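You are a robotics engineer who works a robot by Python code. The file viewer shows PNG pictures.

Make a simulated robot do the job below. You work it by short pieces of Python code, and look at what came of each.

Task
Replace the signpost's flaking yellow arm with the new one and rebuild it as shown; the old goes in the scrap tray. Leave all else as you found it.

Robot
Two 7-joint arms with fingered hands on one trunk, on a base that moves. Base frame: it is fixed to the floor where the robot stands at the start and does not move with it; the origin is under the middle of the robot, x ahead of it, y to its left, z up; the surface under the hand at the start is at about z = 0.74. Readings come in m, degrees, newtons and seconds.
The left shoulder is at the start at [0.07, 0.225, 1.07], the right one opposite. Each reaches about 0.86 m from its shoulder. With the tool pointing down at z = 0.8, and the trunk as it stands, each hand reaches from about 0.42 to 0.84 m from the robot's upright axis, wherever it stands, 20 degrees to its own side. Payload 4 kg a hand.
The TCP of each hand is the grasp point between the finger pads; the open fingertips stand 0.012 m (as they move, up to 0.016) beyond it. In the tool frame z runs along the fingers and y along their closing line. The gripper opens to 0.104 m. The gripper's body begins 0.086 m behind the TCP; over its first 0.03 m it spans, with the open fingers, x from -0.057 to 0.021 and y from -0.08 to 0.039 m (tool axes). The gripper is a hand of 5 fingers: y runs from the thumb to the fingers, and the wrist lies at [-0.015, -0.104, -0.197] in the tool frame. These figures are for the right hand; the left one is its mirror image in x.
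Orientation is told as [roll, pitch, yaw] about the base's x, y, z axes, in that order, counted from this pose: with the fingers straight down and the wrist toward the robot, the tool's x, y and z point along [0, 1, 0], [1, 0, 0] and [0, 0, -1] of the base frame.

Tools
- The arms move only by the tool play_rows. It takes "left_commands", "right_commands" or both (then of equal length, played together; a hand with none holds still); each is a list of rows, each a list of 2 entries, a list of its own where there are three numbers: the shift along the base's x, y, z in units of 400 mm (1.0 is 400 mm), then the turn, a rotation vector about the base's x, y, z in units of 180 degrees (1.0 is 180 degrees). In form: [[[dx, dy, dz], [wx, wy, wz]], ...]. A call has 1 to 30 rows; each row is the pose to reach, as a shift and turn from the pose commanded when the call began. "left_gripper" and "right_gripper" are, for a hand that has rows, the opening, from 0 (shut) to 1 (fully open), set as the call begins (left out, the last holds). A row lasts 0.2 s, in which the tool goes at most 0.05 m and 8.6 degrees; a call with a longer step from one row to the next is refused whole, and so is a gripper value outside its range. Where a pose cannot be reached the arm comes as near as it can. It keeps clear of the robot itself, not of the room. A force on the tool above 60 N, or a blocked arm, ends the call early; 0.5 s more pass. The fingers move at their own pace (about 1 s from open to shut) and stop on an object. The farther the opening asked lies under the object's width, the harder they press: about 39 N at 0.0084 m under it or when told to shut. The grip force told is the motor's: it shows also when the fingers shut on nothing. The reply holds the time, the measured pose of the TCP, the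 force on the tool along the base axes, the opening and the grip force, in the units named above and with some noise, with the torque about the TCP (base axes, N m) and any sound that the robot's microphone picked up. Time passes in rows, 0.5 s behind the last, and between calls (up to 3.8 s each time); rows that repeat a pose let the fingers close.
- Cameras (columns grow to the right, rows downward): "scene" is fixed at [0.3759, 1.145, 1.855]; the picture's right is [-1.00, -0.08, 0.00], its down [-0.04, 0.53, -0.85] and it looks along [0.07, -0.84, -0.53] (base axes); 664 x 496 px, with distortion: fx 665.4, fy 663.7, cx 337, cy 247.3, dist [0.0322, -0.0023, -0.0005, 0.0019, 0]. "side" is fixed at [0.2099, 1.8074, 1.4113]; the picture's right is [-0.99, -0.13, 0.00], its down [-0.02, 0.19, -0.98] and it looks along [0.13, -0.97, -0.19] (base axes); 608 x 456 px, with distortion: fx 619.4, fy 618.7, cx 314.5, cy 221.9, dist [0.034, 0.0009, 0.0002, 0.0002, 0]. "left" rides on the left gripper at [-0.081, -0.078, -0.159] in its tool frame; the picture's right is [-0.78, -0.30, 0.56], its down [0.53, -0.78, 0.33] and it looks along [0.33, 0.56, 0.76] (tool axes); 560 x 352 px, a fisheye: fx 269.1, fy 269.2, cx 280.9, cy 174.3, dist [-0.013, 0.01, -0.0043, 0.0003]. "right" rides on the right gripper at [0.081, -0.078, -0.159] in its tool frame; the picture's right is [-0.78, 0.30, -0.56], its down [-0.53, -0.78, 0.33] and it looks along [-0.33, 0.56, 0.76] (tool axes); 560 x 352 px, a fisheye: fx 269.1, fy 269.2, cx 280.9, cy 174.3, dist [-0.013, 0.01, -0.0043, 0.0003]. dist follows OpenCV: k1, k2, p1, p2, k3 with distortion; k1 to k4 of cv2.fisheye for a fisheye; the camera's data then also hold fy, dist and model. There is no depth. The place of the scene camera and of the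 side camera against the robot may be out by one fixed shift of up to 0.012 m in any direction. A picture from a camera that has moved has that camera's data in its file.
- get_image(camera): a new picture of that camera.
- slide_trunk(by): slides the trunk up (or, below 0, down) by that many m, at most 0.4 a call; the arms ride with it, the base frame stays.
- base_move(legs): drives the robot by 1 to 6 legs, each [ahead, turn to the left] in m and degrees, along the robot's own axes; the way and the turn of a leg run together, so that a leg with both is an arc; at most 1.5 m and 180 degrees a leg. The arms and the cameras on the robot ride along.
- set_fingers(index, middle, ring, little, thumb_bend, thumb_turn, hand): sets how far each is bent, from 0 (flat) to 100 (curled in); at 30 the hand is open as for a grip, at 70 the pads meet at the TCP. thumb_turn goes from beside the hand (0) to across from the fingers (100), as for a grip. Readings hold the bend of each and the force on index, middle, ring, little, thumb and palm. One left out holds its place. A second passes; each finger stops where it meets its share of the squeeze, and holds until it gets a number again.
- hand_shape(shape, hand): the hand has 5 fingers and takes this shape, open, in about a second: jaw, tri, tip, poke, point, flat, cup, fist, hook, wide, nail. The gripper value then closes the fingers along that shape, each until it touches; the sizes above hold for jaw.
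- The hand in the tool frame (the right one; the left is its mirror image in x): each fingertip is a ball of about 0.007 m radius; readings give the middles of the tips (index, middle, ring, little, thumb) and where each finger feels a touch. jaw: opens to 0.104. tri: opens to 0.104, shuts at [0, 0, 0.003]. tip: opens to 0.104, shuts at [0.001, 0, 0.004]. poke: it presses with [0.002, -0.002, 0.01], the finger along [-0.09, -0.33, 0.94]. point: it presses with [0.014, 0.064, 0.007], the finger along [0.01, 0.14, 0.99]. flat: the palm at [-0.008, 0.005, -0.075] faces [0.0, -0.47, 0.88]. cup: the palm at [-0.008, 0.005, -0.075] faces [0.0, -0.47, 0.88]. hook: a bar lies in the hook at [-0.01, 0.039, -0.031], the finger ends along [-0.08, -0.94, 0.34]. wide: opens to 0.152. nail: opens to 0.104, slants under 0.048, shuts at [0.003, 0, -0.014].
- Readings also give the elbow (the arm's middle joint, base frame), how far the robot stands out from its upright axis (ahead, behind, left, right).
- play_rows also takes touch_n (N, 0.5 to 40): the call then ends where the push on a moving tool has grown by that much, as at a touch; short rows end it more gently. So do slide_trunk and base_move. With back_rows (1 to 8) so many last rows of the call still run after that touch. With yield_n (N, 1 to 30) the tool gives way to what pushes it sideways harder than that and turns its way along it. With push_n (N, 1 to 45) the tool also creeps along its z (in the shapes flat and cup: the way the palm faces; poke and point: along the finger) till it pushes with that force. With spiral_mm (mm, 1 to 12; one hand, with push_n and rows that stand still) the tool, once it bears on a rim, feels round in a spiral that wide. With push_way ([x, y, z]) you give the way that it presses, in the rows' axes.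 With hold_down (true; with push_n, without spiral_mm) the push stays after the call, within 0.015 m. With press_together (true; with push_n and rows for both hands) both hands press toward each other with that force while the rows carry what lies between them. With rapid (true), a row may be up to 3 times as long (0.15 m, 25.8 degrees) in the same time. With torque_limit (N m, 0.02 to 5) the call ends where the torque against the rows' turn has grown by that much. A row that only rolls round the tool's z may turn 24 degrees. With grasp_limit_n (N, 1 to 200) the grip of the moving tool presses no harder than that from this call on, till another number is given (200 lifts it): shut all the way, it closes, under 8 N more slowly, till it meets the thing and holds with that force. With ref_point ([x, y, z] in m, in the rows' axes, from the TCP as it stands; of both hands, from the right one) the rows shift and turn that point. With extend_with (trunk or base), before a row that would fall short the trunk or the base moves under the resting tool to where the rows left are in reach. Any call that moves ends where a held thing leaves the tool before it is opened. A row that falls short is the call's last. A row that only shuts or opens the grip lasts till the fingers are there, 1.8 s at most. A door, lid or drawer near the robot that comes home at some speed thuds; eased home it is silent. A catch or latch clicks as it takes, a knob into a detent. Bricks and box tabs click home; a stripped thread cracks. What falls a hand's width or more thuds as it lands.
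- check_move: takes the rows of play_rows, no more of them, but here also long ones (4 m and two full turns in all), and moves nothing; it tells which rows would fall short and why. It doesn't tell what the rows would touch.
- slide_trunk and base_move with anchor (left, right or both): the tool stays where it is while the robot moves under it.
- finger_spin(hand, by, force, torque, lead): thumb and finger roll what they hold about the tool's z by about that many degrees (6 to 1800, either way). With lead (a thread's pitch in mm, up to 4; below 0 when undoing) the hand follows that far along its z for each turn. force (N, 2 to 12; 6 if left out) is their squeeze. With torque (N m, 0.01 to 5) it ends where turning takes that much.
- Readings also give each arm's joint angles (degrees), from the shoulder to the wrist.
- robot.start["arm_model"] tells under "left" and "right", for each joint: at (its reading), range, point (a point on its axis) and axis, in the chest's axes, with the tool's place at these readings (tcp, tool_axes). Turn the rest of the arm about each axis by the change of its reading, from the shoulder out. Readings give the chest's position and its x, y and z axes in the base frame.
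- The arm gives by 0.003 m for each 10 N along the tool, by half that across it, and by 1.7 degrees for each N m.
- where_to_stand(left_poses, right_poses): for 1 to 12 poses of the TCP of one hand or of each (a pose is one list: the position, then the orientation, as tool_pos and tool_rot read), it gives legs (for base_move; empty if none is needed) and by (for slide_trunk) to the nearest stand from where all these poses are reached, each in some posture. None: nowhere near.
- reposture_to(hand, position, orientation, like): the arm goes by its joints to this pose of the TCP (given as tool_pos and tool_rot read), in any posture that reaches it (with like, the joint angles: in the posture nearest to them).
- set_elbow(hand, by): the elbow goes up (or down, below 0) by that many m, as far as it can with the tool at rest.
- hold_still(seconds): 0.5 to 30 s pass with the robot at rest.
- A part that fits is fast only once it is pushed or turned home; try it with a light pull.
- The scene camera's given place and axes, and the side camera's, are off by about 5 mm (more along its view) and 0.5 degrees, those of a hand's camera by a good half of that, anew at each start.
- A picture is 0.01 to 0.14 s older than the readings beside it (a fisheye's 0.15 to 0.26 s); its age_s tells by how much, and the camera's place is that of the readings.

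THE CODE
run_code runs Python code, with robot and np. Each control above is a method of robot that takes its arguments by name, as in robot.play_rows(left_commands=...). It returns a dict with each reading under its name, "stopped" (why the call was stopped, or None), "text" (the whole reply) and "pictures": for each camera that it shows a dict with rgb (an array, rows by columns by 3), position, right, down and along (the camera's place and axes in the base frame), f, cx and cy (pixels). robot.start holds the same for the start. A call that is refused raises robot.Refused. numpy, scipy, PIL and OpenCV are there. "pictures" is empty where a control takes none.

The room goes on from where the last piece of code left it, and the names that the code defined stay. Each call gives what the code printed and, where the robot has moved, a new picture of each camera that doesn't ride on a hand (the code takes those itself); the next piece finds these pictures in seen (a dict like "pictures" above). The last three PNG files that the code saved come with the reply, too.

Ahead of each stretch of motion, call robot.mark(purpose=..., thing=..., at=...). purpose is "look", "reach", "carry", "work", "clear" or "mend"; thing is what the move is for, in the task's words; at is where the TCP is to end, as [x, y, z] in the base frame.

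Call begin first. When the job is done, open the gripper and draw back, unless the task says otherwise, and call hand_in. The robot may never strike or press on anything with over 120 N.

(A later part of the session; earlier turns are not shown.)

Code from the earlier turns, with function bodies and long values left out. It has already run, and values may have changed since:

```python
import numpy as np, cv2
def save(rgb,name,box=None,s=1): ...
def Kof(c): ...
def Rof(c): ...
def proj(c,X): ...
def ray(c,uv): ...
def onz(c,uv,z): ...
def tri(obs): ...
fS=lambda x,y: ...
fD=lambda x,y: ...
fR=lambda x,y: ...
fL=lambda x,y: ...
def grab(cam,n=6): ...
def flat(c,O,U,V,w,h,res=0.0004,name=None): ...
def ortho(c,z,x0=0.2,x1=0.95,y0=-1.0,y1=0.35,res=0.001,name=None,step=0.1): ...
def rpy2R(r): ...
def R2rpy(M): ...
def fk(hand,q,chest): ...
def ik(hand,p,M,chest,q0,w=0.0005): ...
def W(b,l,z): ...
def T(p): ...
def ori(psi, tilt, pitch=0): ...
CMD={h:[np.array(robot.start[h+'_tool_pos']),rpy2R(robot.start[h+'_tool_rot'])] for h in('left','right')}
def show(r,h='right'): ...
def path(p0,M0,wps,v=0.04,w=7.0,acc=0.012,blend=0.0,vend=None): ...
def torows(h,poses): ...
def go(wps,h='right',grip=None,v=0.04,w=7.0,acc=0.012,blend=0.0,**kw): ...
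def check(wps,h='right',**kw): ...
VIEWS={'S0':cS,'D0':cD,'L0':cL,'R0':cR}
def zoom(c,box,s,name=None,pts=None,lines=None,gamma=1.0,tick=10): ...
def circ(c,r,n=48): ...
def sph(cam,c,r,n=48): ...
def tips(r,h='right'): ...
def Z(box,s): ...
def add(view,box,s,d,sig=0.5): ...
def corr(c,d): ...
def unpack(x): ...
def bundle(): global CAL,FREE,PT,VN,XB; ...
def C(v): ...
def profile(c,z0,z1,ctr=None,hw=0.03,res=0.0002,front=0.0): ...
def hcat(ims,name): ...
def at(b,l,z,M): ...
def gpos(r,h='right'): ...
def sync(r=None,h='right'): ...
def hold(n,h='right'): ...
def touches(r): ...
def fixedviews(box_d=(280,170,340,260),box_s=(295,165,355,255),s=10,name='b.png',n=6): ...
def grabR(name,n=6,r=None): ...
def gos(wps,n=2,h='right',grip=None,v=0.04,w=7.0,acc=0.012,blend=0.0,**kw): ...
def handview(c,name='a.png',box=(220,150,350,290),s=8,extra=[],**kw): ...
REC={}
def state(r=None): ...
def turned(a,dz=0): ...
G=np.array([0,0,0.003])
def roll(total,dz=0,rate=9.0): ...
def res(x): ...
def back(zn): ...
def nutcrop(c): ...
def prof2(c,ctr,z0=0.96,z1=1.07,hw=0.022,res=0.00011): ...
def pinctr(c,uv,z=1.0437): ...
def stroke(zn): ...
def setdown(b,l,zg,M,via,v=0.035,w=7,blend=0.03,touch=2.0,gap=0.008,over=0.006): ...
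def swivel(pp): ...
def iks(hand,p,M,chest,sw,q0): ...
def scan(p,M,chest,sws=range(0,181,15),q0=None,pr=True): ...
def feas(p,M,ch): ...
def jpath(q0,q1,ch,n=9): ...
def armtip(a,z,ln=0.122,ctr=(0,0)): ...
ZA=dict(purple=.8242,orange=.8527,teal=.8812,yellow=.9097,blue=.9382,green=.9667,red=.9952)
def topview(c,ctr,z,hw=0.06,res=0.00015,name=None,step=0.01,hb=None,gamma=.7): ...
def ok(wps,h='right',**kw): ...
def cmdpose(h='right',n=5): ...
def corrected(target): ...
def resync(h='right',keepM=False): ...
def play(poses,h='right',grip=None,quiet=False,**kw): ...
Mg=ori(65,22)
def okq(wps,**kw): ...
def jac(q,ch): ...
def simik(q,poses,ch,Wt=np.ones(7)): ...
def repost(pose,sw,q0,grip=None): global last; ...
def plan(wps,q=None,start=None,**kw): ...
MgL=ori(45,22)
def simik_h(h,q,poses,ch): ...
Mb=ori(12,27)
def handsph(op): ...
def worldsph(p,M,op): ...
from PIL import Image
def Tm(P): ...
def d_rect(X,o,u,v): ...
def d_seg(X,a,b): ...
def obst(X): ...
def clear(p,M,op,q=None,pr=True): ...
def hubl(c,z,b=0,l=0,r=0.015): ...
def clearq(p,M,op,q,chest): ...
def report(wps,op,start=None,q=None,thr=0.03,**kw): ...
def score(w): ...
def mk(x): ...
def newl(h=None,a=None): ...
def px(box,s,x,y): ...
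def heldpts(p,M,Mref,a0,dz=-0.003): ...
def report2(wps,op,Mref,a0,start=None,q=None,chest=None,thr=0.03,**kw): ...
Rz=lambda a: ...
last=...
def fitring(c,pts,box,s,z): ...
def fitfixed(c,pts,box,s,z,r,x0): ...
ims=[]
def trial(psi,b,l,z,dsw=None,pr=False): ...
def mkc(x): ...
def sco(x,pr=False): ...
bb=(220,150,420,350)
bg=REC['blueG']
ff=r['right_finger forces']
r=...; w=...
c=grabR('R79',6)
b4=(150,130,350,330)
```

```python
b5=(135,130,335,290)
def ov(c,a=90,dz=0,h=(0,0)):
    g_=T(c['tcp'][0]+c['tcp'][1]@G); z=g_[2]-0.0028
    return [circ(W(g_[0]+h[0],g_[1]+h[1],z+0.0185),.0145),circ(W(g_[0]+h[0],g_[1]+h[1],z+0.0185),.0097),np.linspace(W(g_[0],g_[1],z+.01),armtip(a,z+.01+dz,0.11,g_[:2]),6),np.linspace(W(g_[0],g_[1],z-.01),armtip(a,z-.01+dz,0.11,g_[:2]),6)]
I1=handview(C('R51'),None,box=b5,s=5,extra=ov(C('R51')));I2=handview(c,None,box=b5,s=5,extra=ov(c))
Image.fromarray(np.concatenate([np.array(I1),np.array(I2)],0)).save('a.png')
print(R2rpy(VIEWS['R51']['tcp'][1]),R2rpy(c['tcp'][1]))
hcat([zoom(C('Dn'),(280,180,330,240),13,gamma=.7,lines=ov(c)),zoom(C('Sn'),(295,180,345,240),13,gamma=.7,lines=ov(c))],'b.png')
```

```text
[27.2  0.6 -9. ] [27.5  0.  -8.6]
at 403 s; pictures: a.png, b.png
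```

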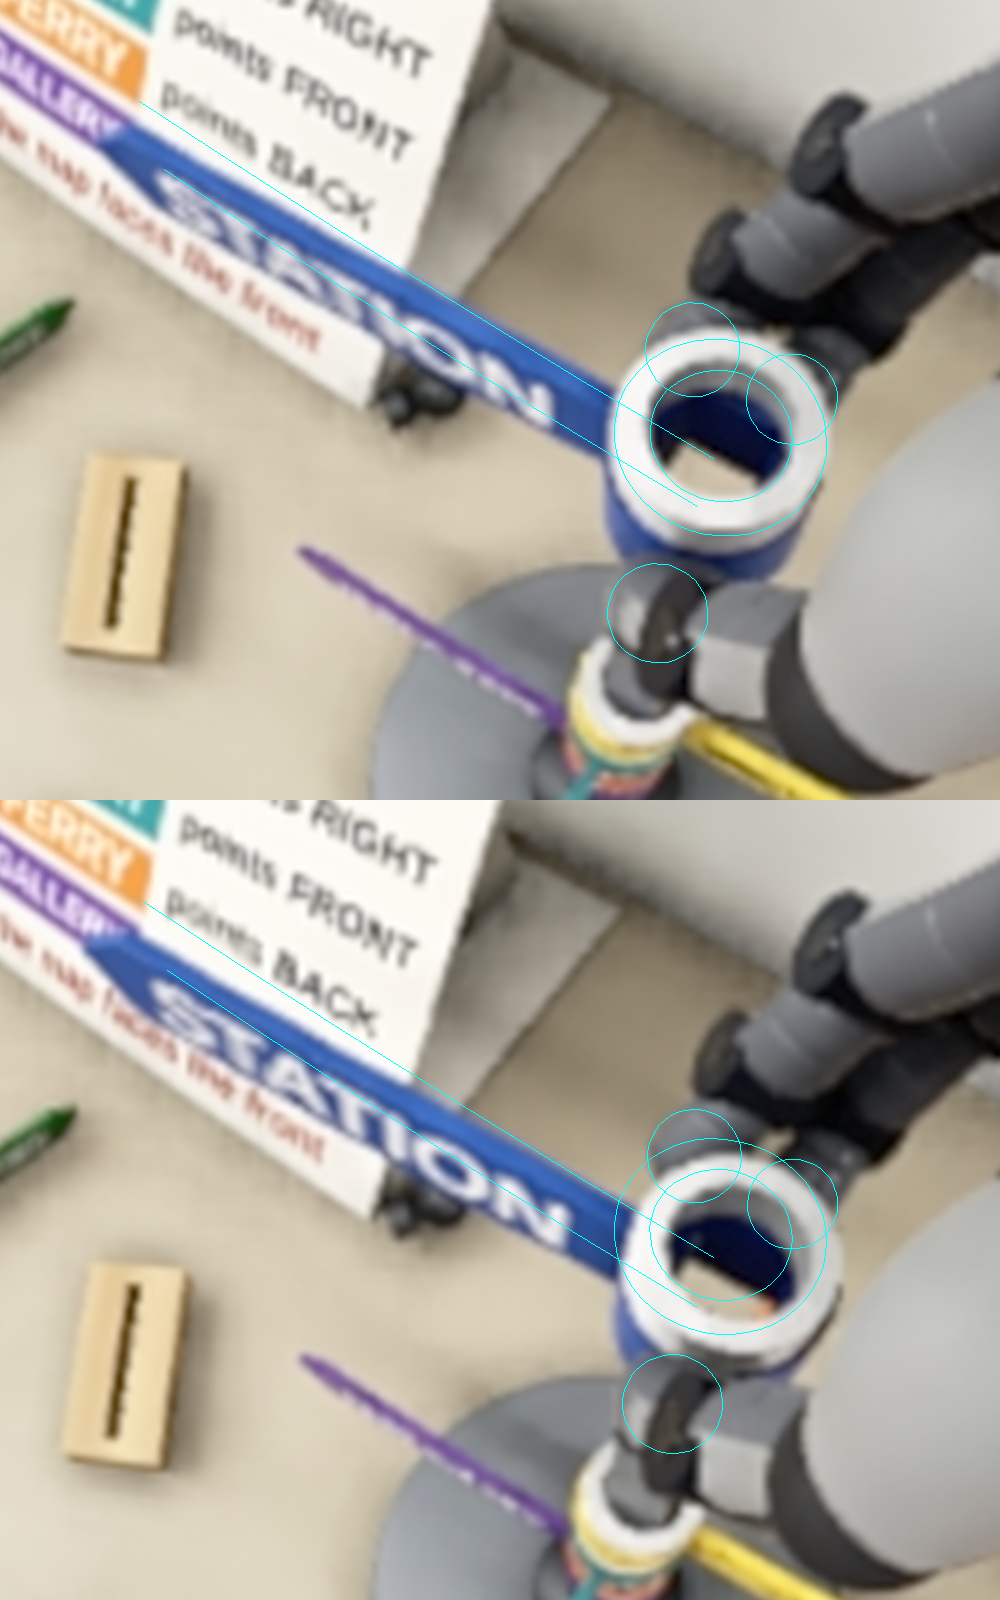

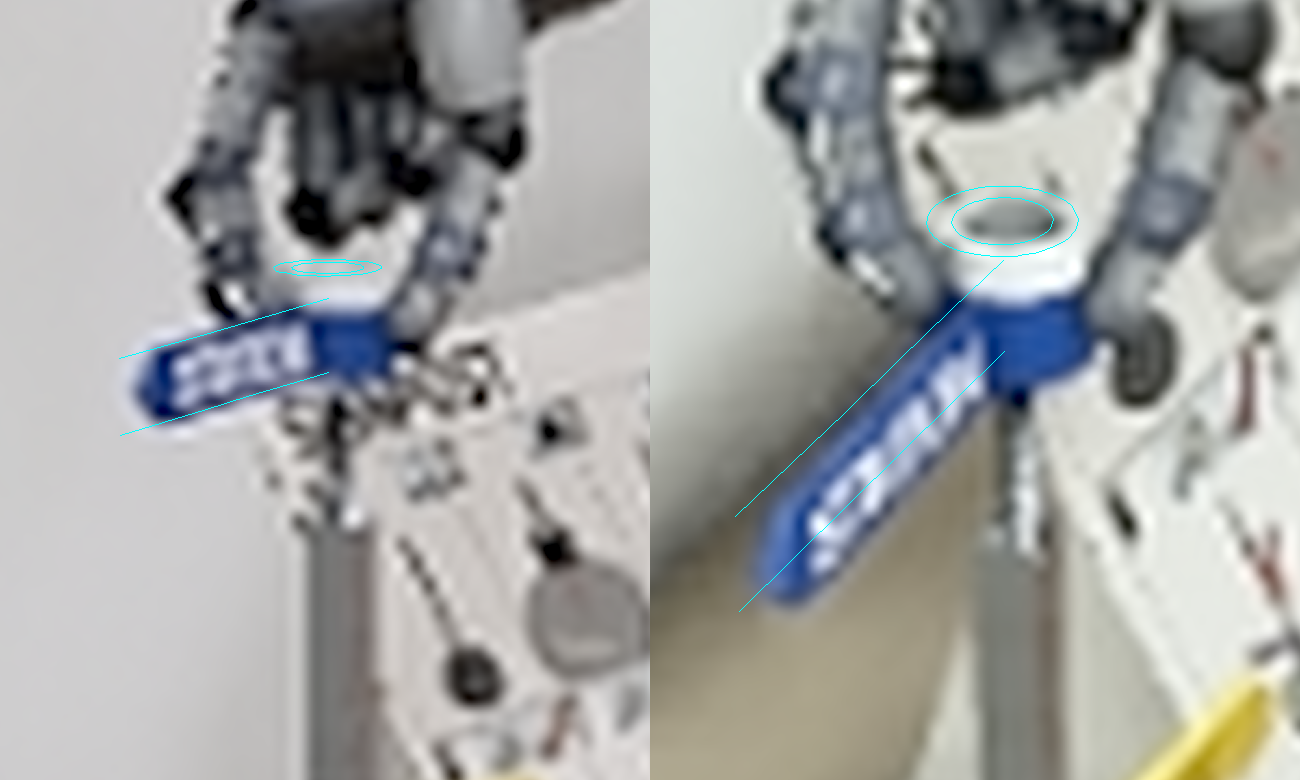

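```python
Mb2=ori(10.8,24.8)
r=go([at(0.0006,0.0010,1.056,Mb2),at(0.0006,0.0010,0.947,Mb2),at(0.0006,0.0010,0.937,Mb2)+(0.002,)],v=0.005,acc=0.004,touch_n=4.5); touches(r); print(gpos(r))
c=grabR('R80',6)
hcat([handview(C('R50'),None,box=b4,s=3.5),handview(c,None,box=b4,s=3.5)],'a.png')
fixedviews(box_d=(275,190,345,280),box_s=(290,190,360,280),s=9)
```

```text
t 409.3 stop stopped in row 28 (right hand): the force on the tool changed by as much as was asked; the commanded pose now lies on the row's line, as far along as the tool got | T [0.0007 0.0005 0.9473] rot [25.2, -0.3, -9.9] F [0.0, 1.5, 0.0] tq [0.01, -0.03, -0.02] open 0.0206 grip 15.0 ff [5.4, 9.4, 0.1, 0.1, 15.2, 0.1] q [4.7, 58.2, -19.7, 105.8, 51.4, -42.9, 44.2] elbow [-0.313 -0.325  1.15 ]
right_touch [[0.0071, 0.0119, 0.0022], [-0.0098, 0.0128, 0.0041], None, None, [-0.0009, -0.0159, 0.0025]]
[0.0005 0.0018 0.9446]
at 409 s; pictures: scene, side, a.png, b.png
```

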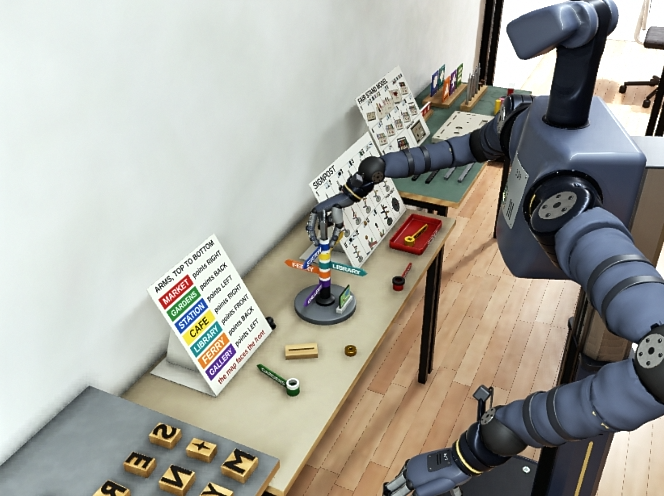

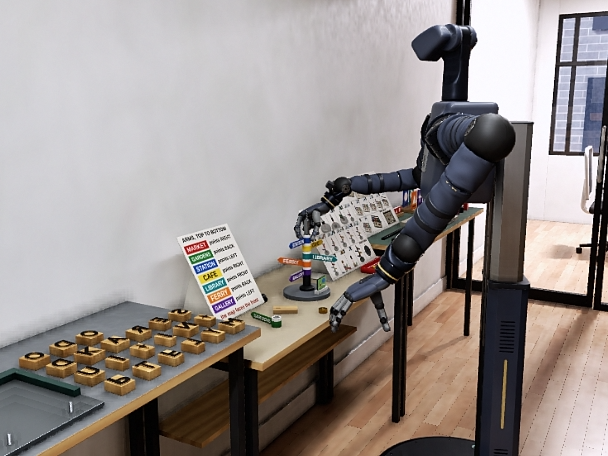

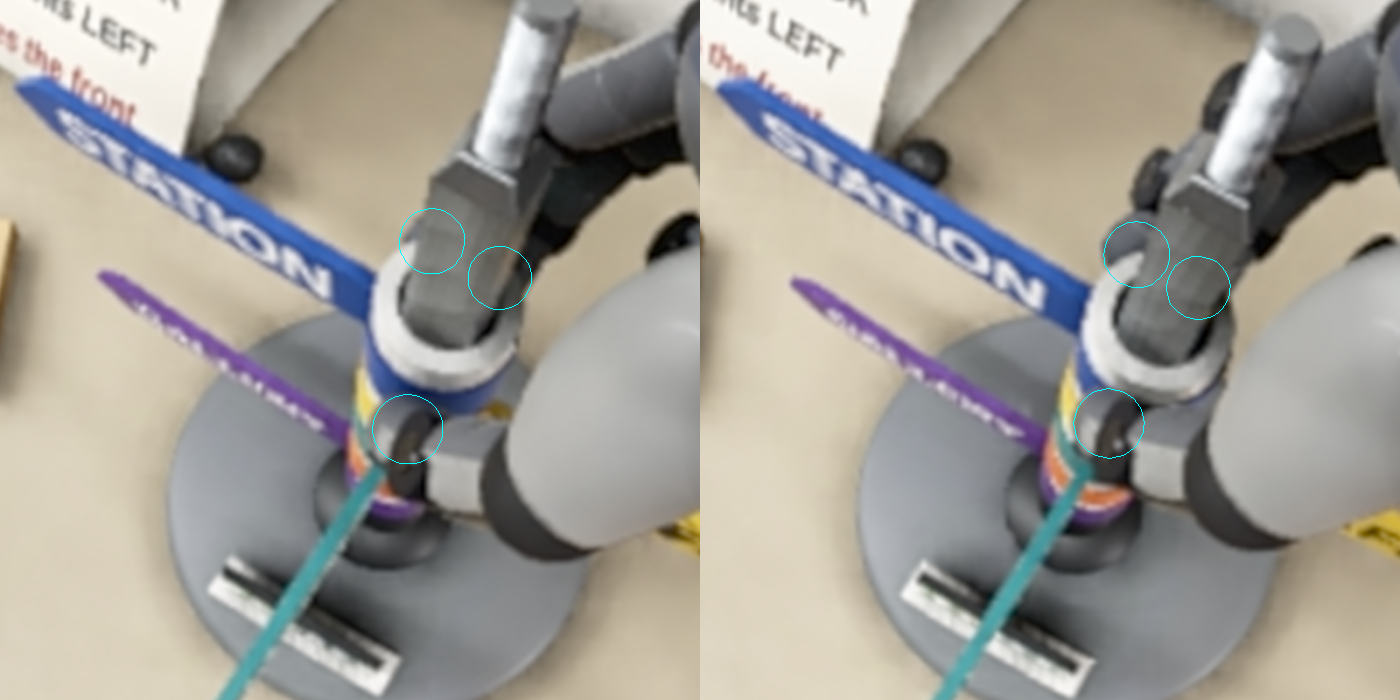

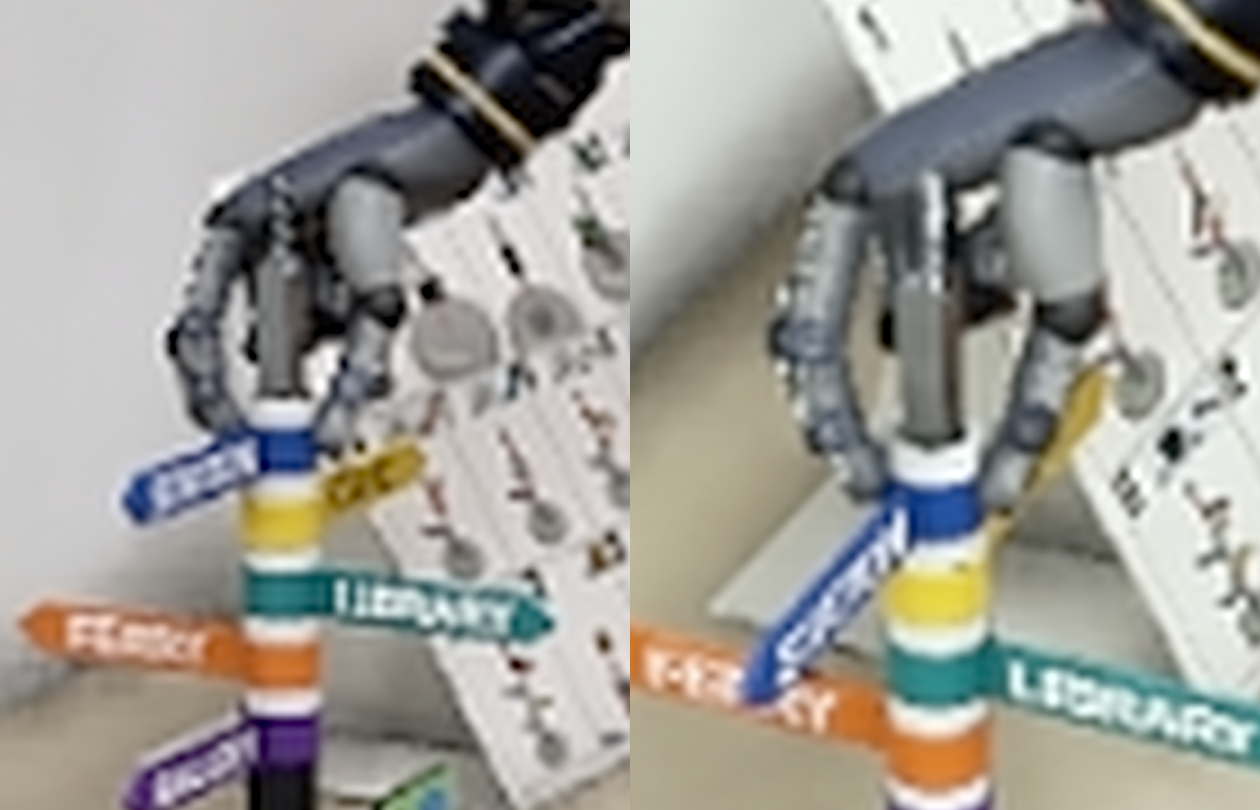

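```python
ON=['purple','orange','teal','yellow','blue']
gg=REC['greenG']; g=gpos(last)
w=[at(g[0],g[1],1.04,Mb2)+(0.03,),at(g[0],g[1],1.085,Mb2),at(-0.05,0.14,1.06,ori(25,24)),at(gg[0],gg[1],0.83,MgL),at(gg[0],gg[1],0.775,MgL)]
Q=report(w,0.046,blend=0.02,thr=0.02); print(ok(w,blend=0.02))
wb=[at(gg[0],gg[1],0.81,MgL),at(-0.05,0.16,1.05,ori(52,22)),at(-0.01,0.02,1.08,Mg),at(0,0,1.08,Mg),at(0,0,0.969,Mg)]
Q2=report2(wb,0.022,MgL,-20,start=at(*gg,MgL),q=Q[-1],blend=0.02,thr=0.02)
```

```text
rows 20 margin [ 71.  34.  92.  25. 103.  47. 121.] q2max 67.0 end [ 33.  11. -55.  57.  51. -33.  10.] maxstep 9.0 err 0.0 sw -44
[0.    0.001 0.955] [  5  59 -19 107  52 -44  45] {'post': (0.0141, 25)}
[0.    0.001 0.978] [  6  61 -18 110  53 -47  47] {'post': (0.014, 25)}
[0.    0.001 1.006] [  7  63 -16 112  55 -50  48] {'post': (0.0141, 25)}
[0.    0.002 1.035] [  9  65 -15 114  58 -53  49] {'post': (0.0183, 25)}
[0.    0.002 1.068] [ 12  67 -14 116  61 -57  50] {}
[-0.007  0.021  1.081] [ 17  65 -16 118  61 -61  51] {}
[-0.02   0.057  1.075] [ 22  60 -21 119  57 -64  50] {}
[-0.033  0.092  1.069] [ 25  55 -25 119  54 -66  50] {}
[-0.045  0.128  1.062] [ 29  49 -29 119  52 -68  49] {}
[-0.052  0.156  1.041] [ 29  45 -33 116  49 -67  47] {}
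[-0.055  0.181  1.011] [ 29  41 -37 112  46 -65  44] {}
[-0.059  0.205  0.982] [ 29  37 -40 108  44 -62  41] {}
[-0.062  0.229  0.952] [ 30  33 -43 102  42 -58  38] {}
[-0.065  0.254  0.923] [ 30  29 -46  96  41 -55  34] {}
[-0.068  0.278  0.893] [ 31  25 -48  89  41 -51  30] {}
[-0.071  0.302  0.864] [ 32  20 -51  81  42 -47  26] {}
[-0.074  0.325  0.834] [ 34  16 -53  72  45 -43  20] {}
[-0.075  0.331  0.805] [ 34  13 -54  65  47 -38  15] {}
[-0.075  0.331  0.784] [ 33  11 -55  60  50 -35  12] {}
[-0.075  0.331  0.775] [ 33  11 -55  57  51 -33  10] {}
True
[-0.075  0.331  0.765] [ 34  10 -55  54  53 -32   7] {} held {}
[-0.075  0.331  0.788] [ 34  12 -55  61  49 -35  12] {} held {}
[-0.074  0.323  0.819] [ 34  15 -54  69  47 -40  17] {} held {}
[-0.071  0.302  0.851] [ 34  20 -53  77  49 -45  18] {} held {}
[-0.068  0.279  0.882] [ 34  25 -51  84  51 -49  18] {} held {}
[-0.064  0.257  0.914] [ 35  29 -50  89  54 -52  19] {} held {}
[-0.061  0.234  0.945] [ 36  34 -48  94  58 -55  18] {} held {}
[-0.058  0.212  0.977] [ 37  38 -46  98  63 -59  18] {} held {}
[-0.054  0.19   1.008] [ 39  42 -43 102  67 -62  17] {} held {}
[-0.051  0.167  1.039] [ 40  45 -41 104  72 -64  15] {} held {}
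[-0.043  0.135  1.055] [ 40  49 -38 103  80 -66   9] {} held {}
[-0.033  0.099  1.063] [ 40  53 -36 100  87 -68  -1] {} held {}
[-0.022  0.062  1.071] [ 40  56 -33  96  94 -72 -10] {} held {}
[-0.011  0.026  1.078] [ 40  58 -31  92  99 -76 -18] {} held {}
[-0.001  0.001  1.069] [ 39  59 -31  87 101 -78 -24] {} held {'post': 0.009}
[ 0.    -0.     1.031] [ 36  58 -31  85 100 -75 -28] {'post': (0.007, 25)} held {'post': -0.017}
[ 0.    -0.     0.999] [ 34  56 -32  83  99 -72 -31] {'post': (0.0025, 25)} held {'post': -0.021}
[ 0.    -0.     0.978] [ 33  55 -33  81  99 -71 -33] {'post': (0.0025, 25), 'blue': (0.0196, 7)} held {'post': -0.021, 'blue': 0.015}
[ 0.    -0.     0.969] [ 32  54 -33  80  99 -70 -34] {'post': (0.0025, 25), 'blue': (0.0121, 7)} held {'post': -0.021, 'blue': 0.008}
at 409 s; pictures: scene, side
```

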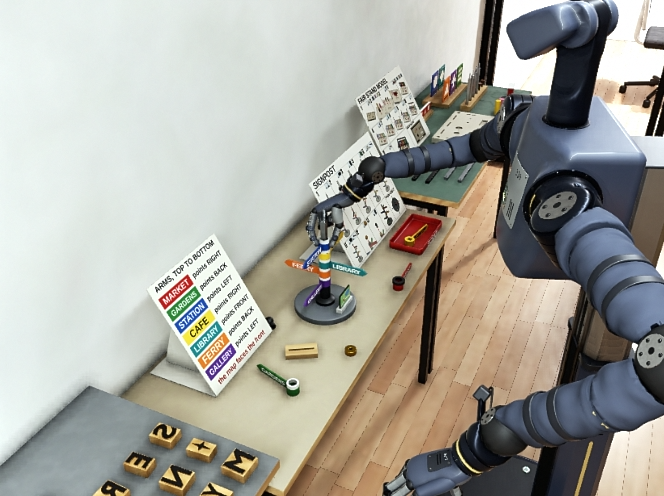

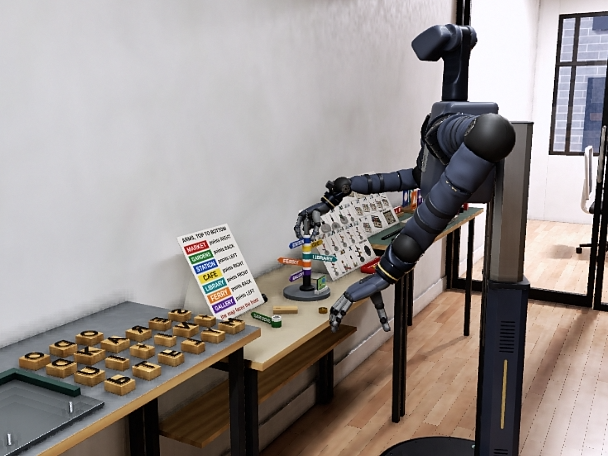

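```python
robot.mark(purpose='clear',thing='blue arm',at=W(0,0,1.085).tolist())
r=play(hold(2),grip=0.45)
robot.mark(purpose='reach',thing='green arm',at=at(*gg,MgL)[0].tolist())
r=gos(w,n=2,blend=0.02); print(gpos(r),R2rpy(MgL))
c=grabR('R81',6)
handview(c,'a.png',box=(200,100,420,300),s=5,extra=[circ(W(gg[0],gg[1],0.7405),.015),circ(W(gg[0],gg[1],0.769),.0145),circ(W(gg[0],gg[1],0.769),.0097),np.linspace(W(gg[0],gg[1],0.76),armtip(-20,0.76,0.11,gg[:2]),6)])
fixedviews(box_d=(275,200,345,290),box_s=(290,200,360,290),s=9)
```

```text
t 411.0 stop None | T [0.0014 0.0003 0.9467] rot [25.2, -0.2, -9.9] F [-0.3, 0.1, -0.8] tq [0.01, -0.01, 0.0] open 0.0468 grip 0.1 ff [0.0, 0.0, 0.0, 0.0, 0.0, 0.0] q [4.7, 58.3, -19.8, 105.6, 51.7, -42.8, 44.0] elbow [-0.313 -0.325  1.15 ]
t 415.5 stop None | T [-0.0769  0.3302  0.7772] rot [21.9, 0.2, 24.4] F [-0.6, -0.6, 1.0] tq [-0.01, -0.01, 0.0] open 0.0468 grip 0.1 ff [0.0, 0.1, 0.1, 0.1, 0.0, 0.0] q [33.2, 9.9, -53.5, 56.7, 50.8, -34.2, 8.3] elbow [-0.251 -0.047  1.059]
[-0.0777  0.331   0.7744] [22.  0. 24.]
at 416 s; pictures: scene, side, a.png, b.png
```

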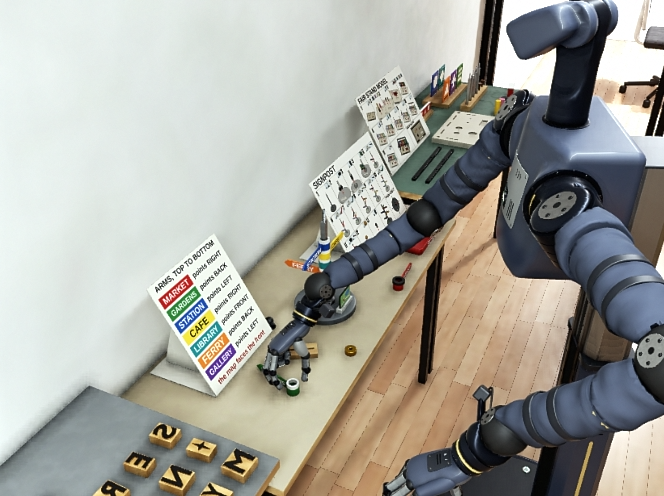

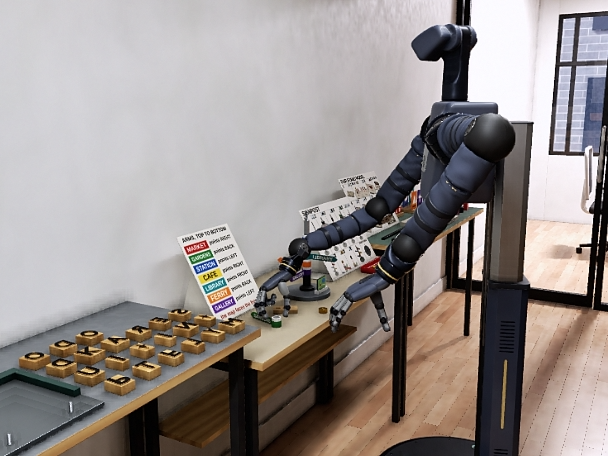

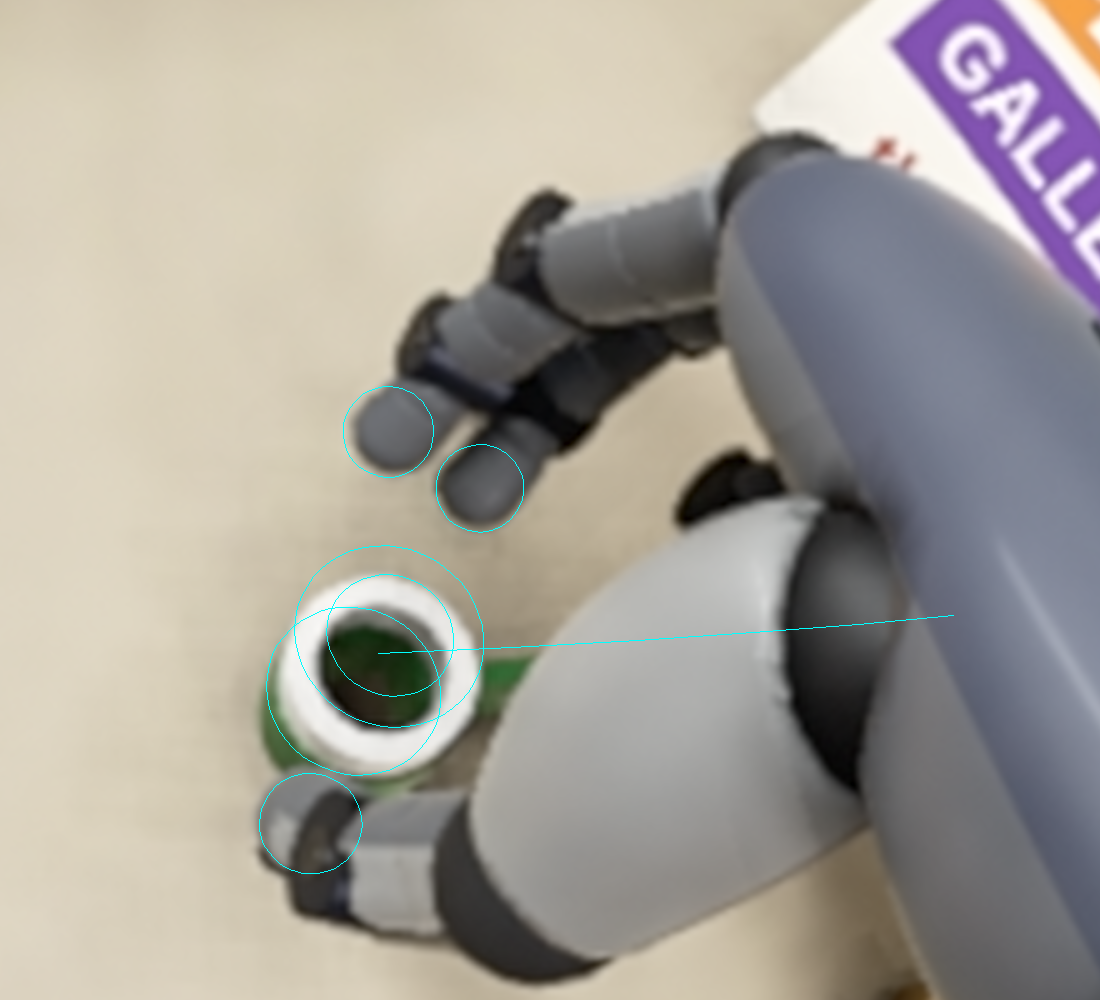

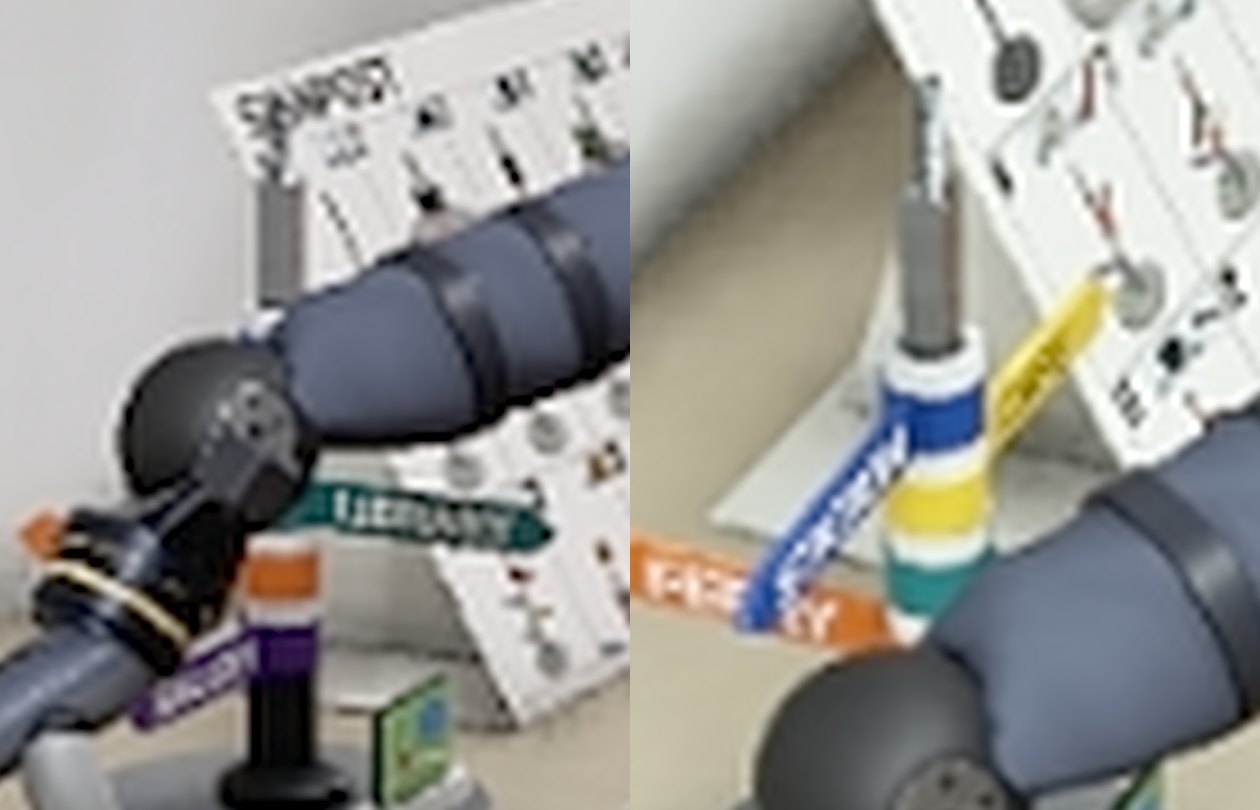

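```python
b6=(200,100,420,300)
hq,rr=fitring(c,[(383,602),(428,622),(446,668),(430,712),(390,727),(340,705),(320,660),(338,619)],b6,5,0.769); print(hq,rr)
gm=T(c['tcp'][0]+c['tcp'][1]@G); gc=T(CMD['right'][0]+CMD['right'][1]@G); print(gm,gc)
u=np.array([np.cos(np.radians(45)),np.sin(np.radians(45))])
tg=gc[:2]+(hq-gm[:2])+0.0015*u; print(tg)
r=go([at(tg[0],tg[1],0.768,MgL),at(tg[0],tg[1],0.7538,MgL)],v=0.008,acc=0.005,grip=0.40)
r=play(hold(4),grip=0.0,grasp_limit_n=15); touches(r); print(gpos(r),r['right_fingertips'])
grabR('R82',4)
ff=r['right_finger forces']
if min(ff[0],ff[1])>4 and 0.019<r['right_opening']<0.026:
    wb=[at(tg[0],tg[1],0.80,MgL)+(0.02,),at(-0.05,0.16,1.05,ori(52,22)),at(-0.01,0.02,1.08,Mg),at(0.001,0,1.08,Mg),at(0.001,0,1.064,Mg)]
    assert ok(wb,blend=0.02,v=0.03)
    robot.mark(purpose='carry',thing='green arm',at=at(0,0,0.969,Mg)[0].tolist())
    r=gos(wb,n=2,blend=0.02,v=0.03,acc=0.01); touches(r); print(gpos(r))
c=grabR('R83',6)
for k in ('R44','R45','R46','R47'): print(k,T(VIEWS[k]['tcp'][0]+VIEWS[k]['tcp'][1]@G).round(4),R2rpy(VIEWS[k]['tcp'][1]))
b7=(220,130,400,290)
hcat([handview(C('R46'),None,box=b7,s=4,extra=ov(C('R46'),0)),handview(c,None,box=b7,s=4,extra=ov(c,0))],'a.png')
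VIEWS['Dn']=grab('side',8);VIEWS['Sn']=grab('scene',8)
hcat([zoom(C('Dn'),(265,180,330,235),11,gamma=.7,lines=ov(c,0)),zoom(C('Sn'),(275,180,340,235),11,gamma=.7,lines=ov(c,0))],'b.png')
```

```text
[-0.0783  0.3273] 0.00971092825649433
[-0.0777  0.331   0.7744] [-0.0752  0.3307  0.775 ]
[-0.0747  0.328 ]
t 416.6 stop None | T [-0.0738  0.3263  0.7571] rot [22.0, 0.3, 24.4] F [0.2, -0.4, 0.5] tq [0.02, 0.0, -0.01] open 0.0399 grip 0.0 ff [0.1, 0.0, 0.0, 0.0, 0.0, 0.0] q [33.2, 8.4, -53.7, 51.2, 54.9, -31.1, 2.7] elbow [-0.255 -0.038  1.058]
t 418.5 stop None | T [-0.0734  0.3264  0.7569] rot [22.0, 0.3, 24.4] F [0.7, -0.3, 1.4] tq [-0.04, -0.02, 0.0] open 0.0201 grip 10.3 ff [6.6, 4.3, 0.0, 0.0, 11.0, 0.0] q [33.2, 8.3, -53.6, 51.0, 54.9, -31.1, 2.6] elbow [-0.255 -0.038  1.058]
right_touch [[0.0073, 0.0118, 0.005], [-0.0061, 0.0117, 0.0048], None, None, [-0.0002, -0.017, 0.0033]]
[-0.0742  0.3272  0.7541] [[0.0093, 0.0162, 0.005], [-0.0083, 0.0175, 0.0043], [-0.0243, -0.0061, -0.0625], [-0.0362, -0.0073, -0.0678], [-0.0002, -0.0219, 0.0035]]
t 423.2 stop None | T [ 0.0021 -0.0014  1.0654] rot [21.9, 0.2, 44.1] F [0.6, -0.5, -0.4] tq [-0.02, 0.03, 0.03] open 0.0197 grip 15.5 ff [9.4, 6.3, 0.1, 0.0, 15.1, 0.0] q [39.2, 58.6, -30.7, 86.8, 100.3, -77.5, -24.4] elbow [-0.229 -0.287  1.197]
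right_touch [[0.0064, 0.0117, 0.0043], [-0.0074, 0.0115, 0.0038], None, None, [-0.0013, -0.016, 0.0027]]
[ 0.0011 -0.001   1.0626]
R44 [0.0004 0.0006 0.9682] [22.1  0.  43.6]
R45 [0.     0.0001 0.9688] [22.1  0.1 43.6]
R46 [-0.0006  0.0004  1.0686] [21.9  0.  44.2]
R47 [-0.0752  0.3307  0.7537] [22.1 -0.1 24. ]
at 423 s; pictures: scene, side, a.png, b.png
```

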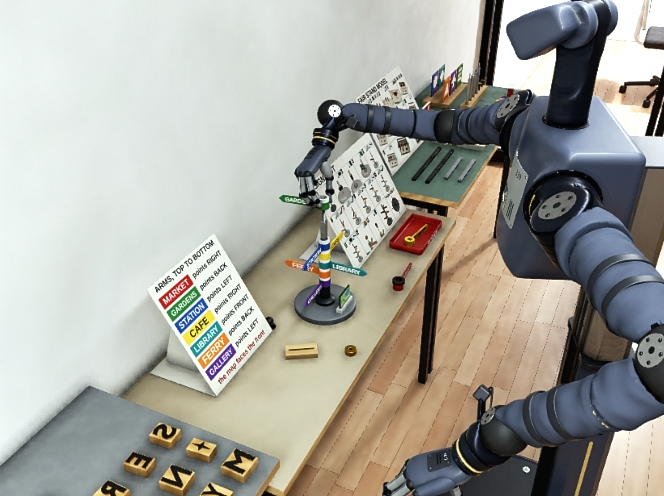

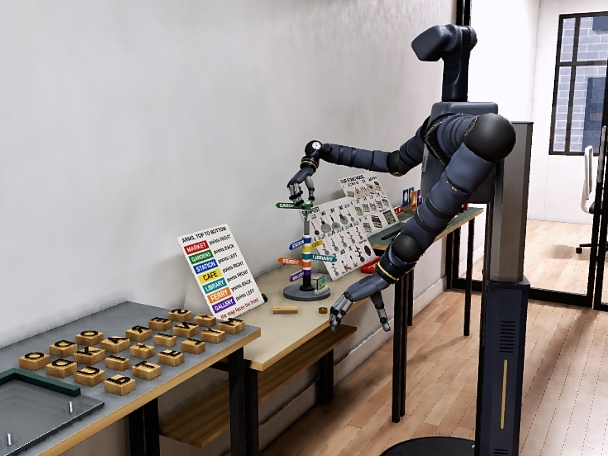

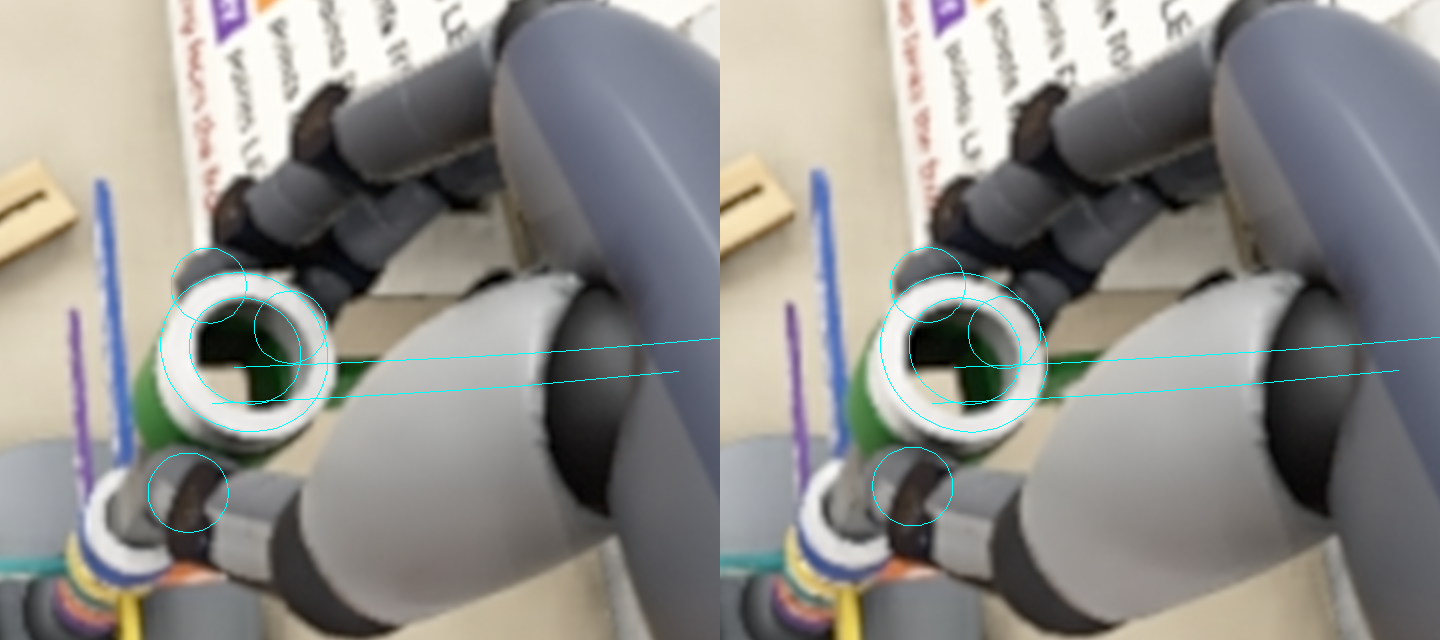

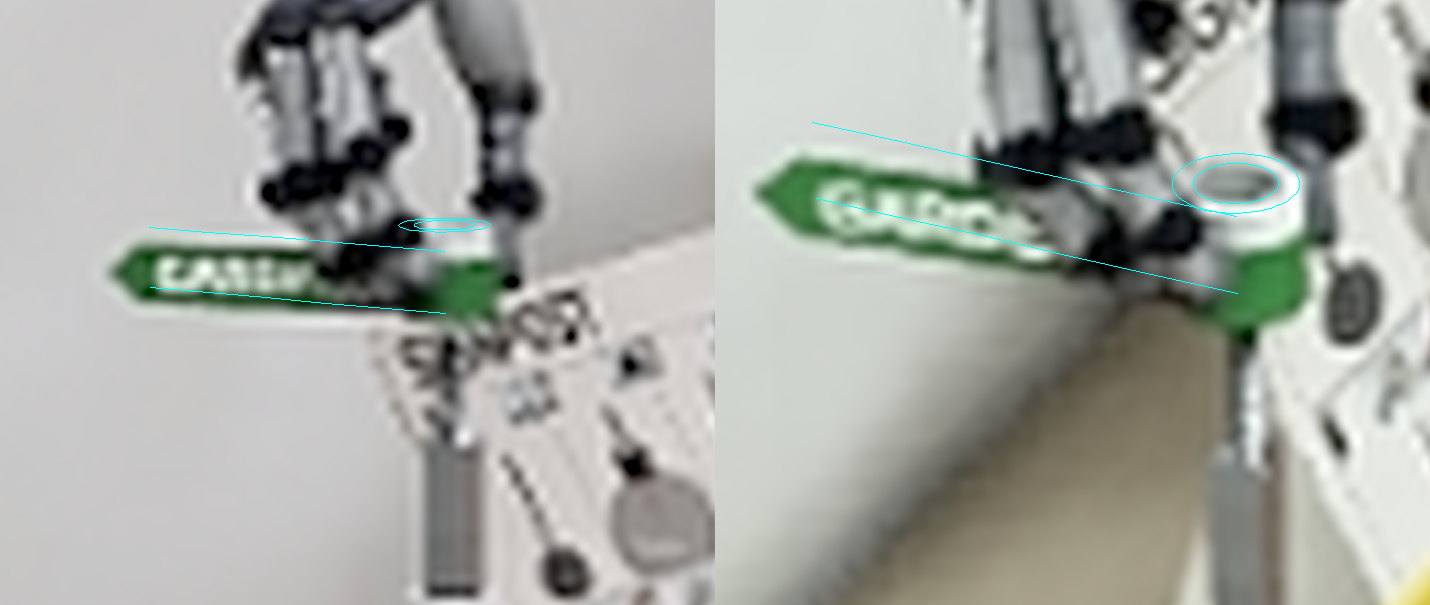

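```python
bd=(265,180,330,235); bs=(275,180,340,235)
tp,e=tri([(C('Dn'),px(bd,11,107,272)),(C('Sn'),px(bs,11,38,193))]); print(T(tp),e)
# reference: orange tip (same direction, on the post)
hcat([zoom(C('Dn'),(270,245,335,285),11,gamma=.7,lines=[np.linspace(W(0,0,ZA['orange']),armtip(0,ZA['orange']),5)]),zoom(C('Sn'),(275,245,340,285),11,gamma=.7,lines=[np.linspace(W(0,0,ZA['orange']),armtip(0,ZA['orange']),5)])],'a.png')
for nm in ('R46','R83'):
    cc=C(nm); g_=T(cc['tcp'][0]+cc['tcp'][1]@G)
    ims.append(None)
tv=[]
for nm in ('R46','R83'):
    cc=C(nm); g_=T(cc['tcp'][0]+cc['tcp'][1]@G); 
    tv.append(zoom(cc,(255,195,325,250),10,gamma=0.5))
hcat(tv,'b.png')
```

```text
[0.1197 0.0151 1.0583] [[-0.0, 0.0], [0.1, 0.0]]
at 423 s; pictures: a.png, b.png
```

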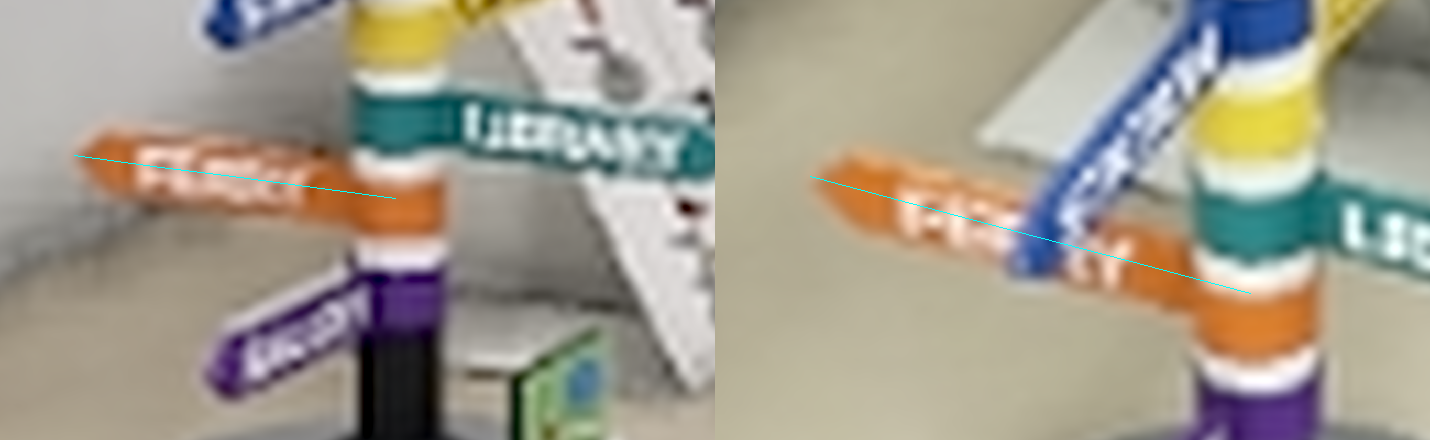

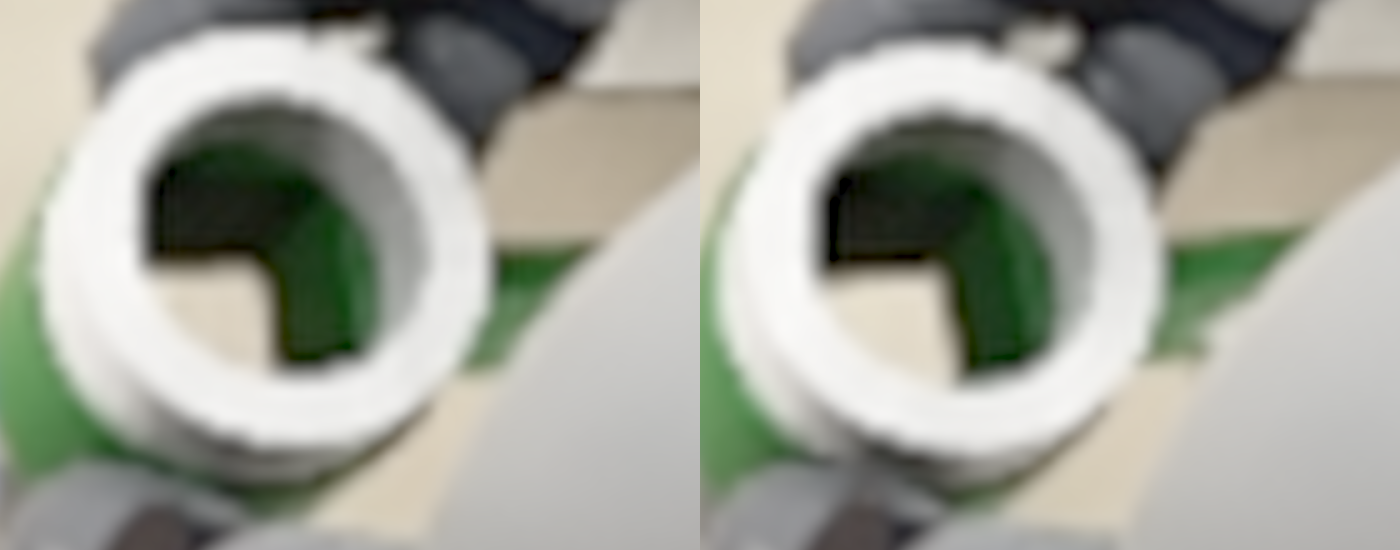

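```python
Mg2=ori(58.5,22)
r=gos([at(0.0013,0.0012,1.058,Mg2),at(0.0013,0.0012,1.028,Mg2)],n=1,v=0.005,acc=0.004,touch_n=4); touches(r); print(gpos(r))
c=grabR('R84',6)
VIEWS['Dn']=grab('side',8);VIEWS['Sn']=grab('scene',8)
bd=(265,190,330,245); bs=(275,190,340,245)
hcat([zoom(C('Dn'),bd,11,gamma=.7,lines=[np.linspace(W(0,0,1.025),armtip(0,1.025),5)]),zoom(C('Sn'),bs,11,gamma=.7,lines=[np.linspace(W(0,0,1.025),armtip(0,1.025),5)])],'b.png')
zoom(c,(245,185,335,265),10,'a.png',gamma=0.5)
```

```text
t 425.2 stop None | T [0.0025 0.001  1.0303] rot [21.8, 0.3, 37.9] F [0.0, -0.9, -0.3] tq [-0.02, -0.03, 0.0] open 0.0197 grip 14.9 ff [9.5, 6.3, 0.0, 0.0, 15.1, 0.1] q [33.3, 59.3, -30.4, 88.6, 97.7, -69.6, -21.0] elbow [-0.239 -0.297  1.188]
right_touch [[0.0068, 0.0121, 0.0043], [-0.0072, 0.0122, 0.0047], None, None, [-0.0009, -0.0157, 0.0033]]
[0.0015 0.0015 1.0275]
at 425 s; pictures: scene, side, b.png, a.png
```

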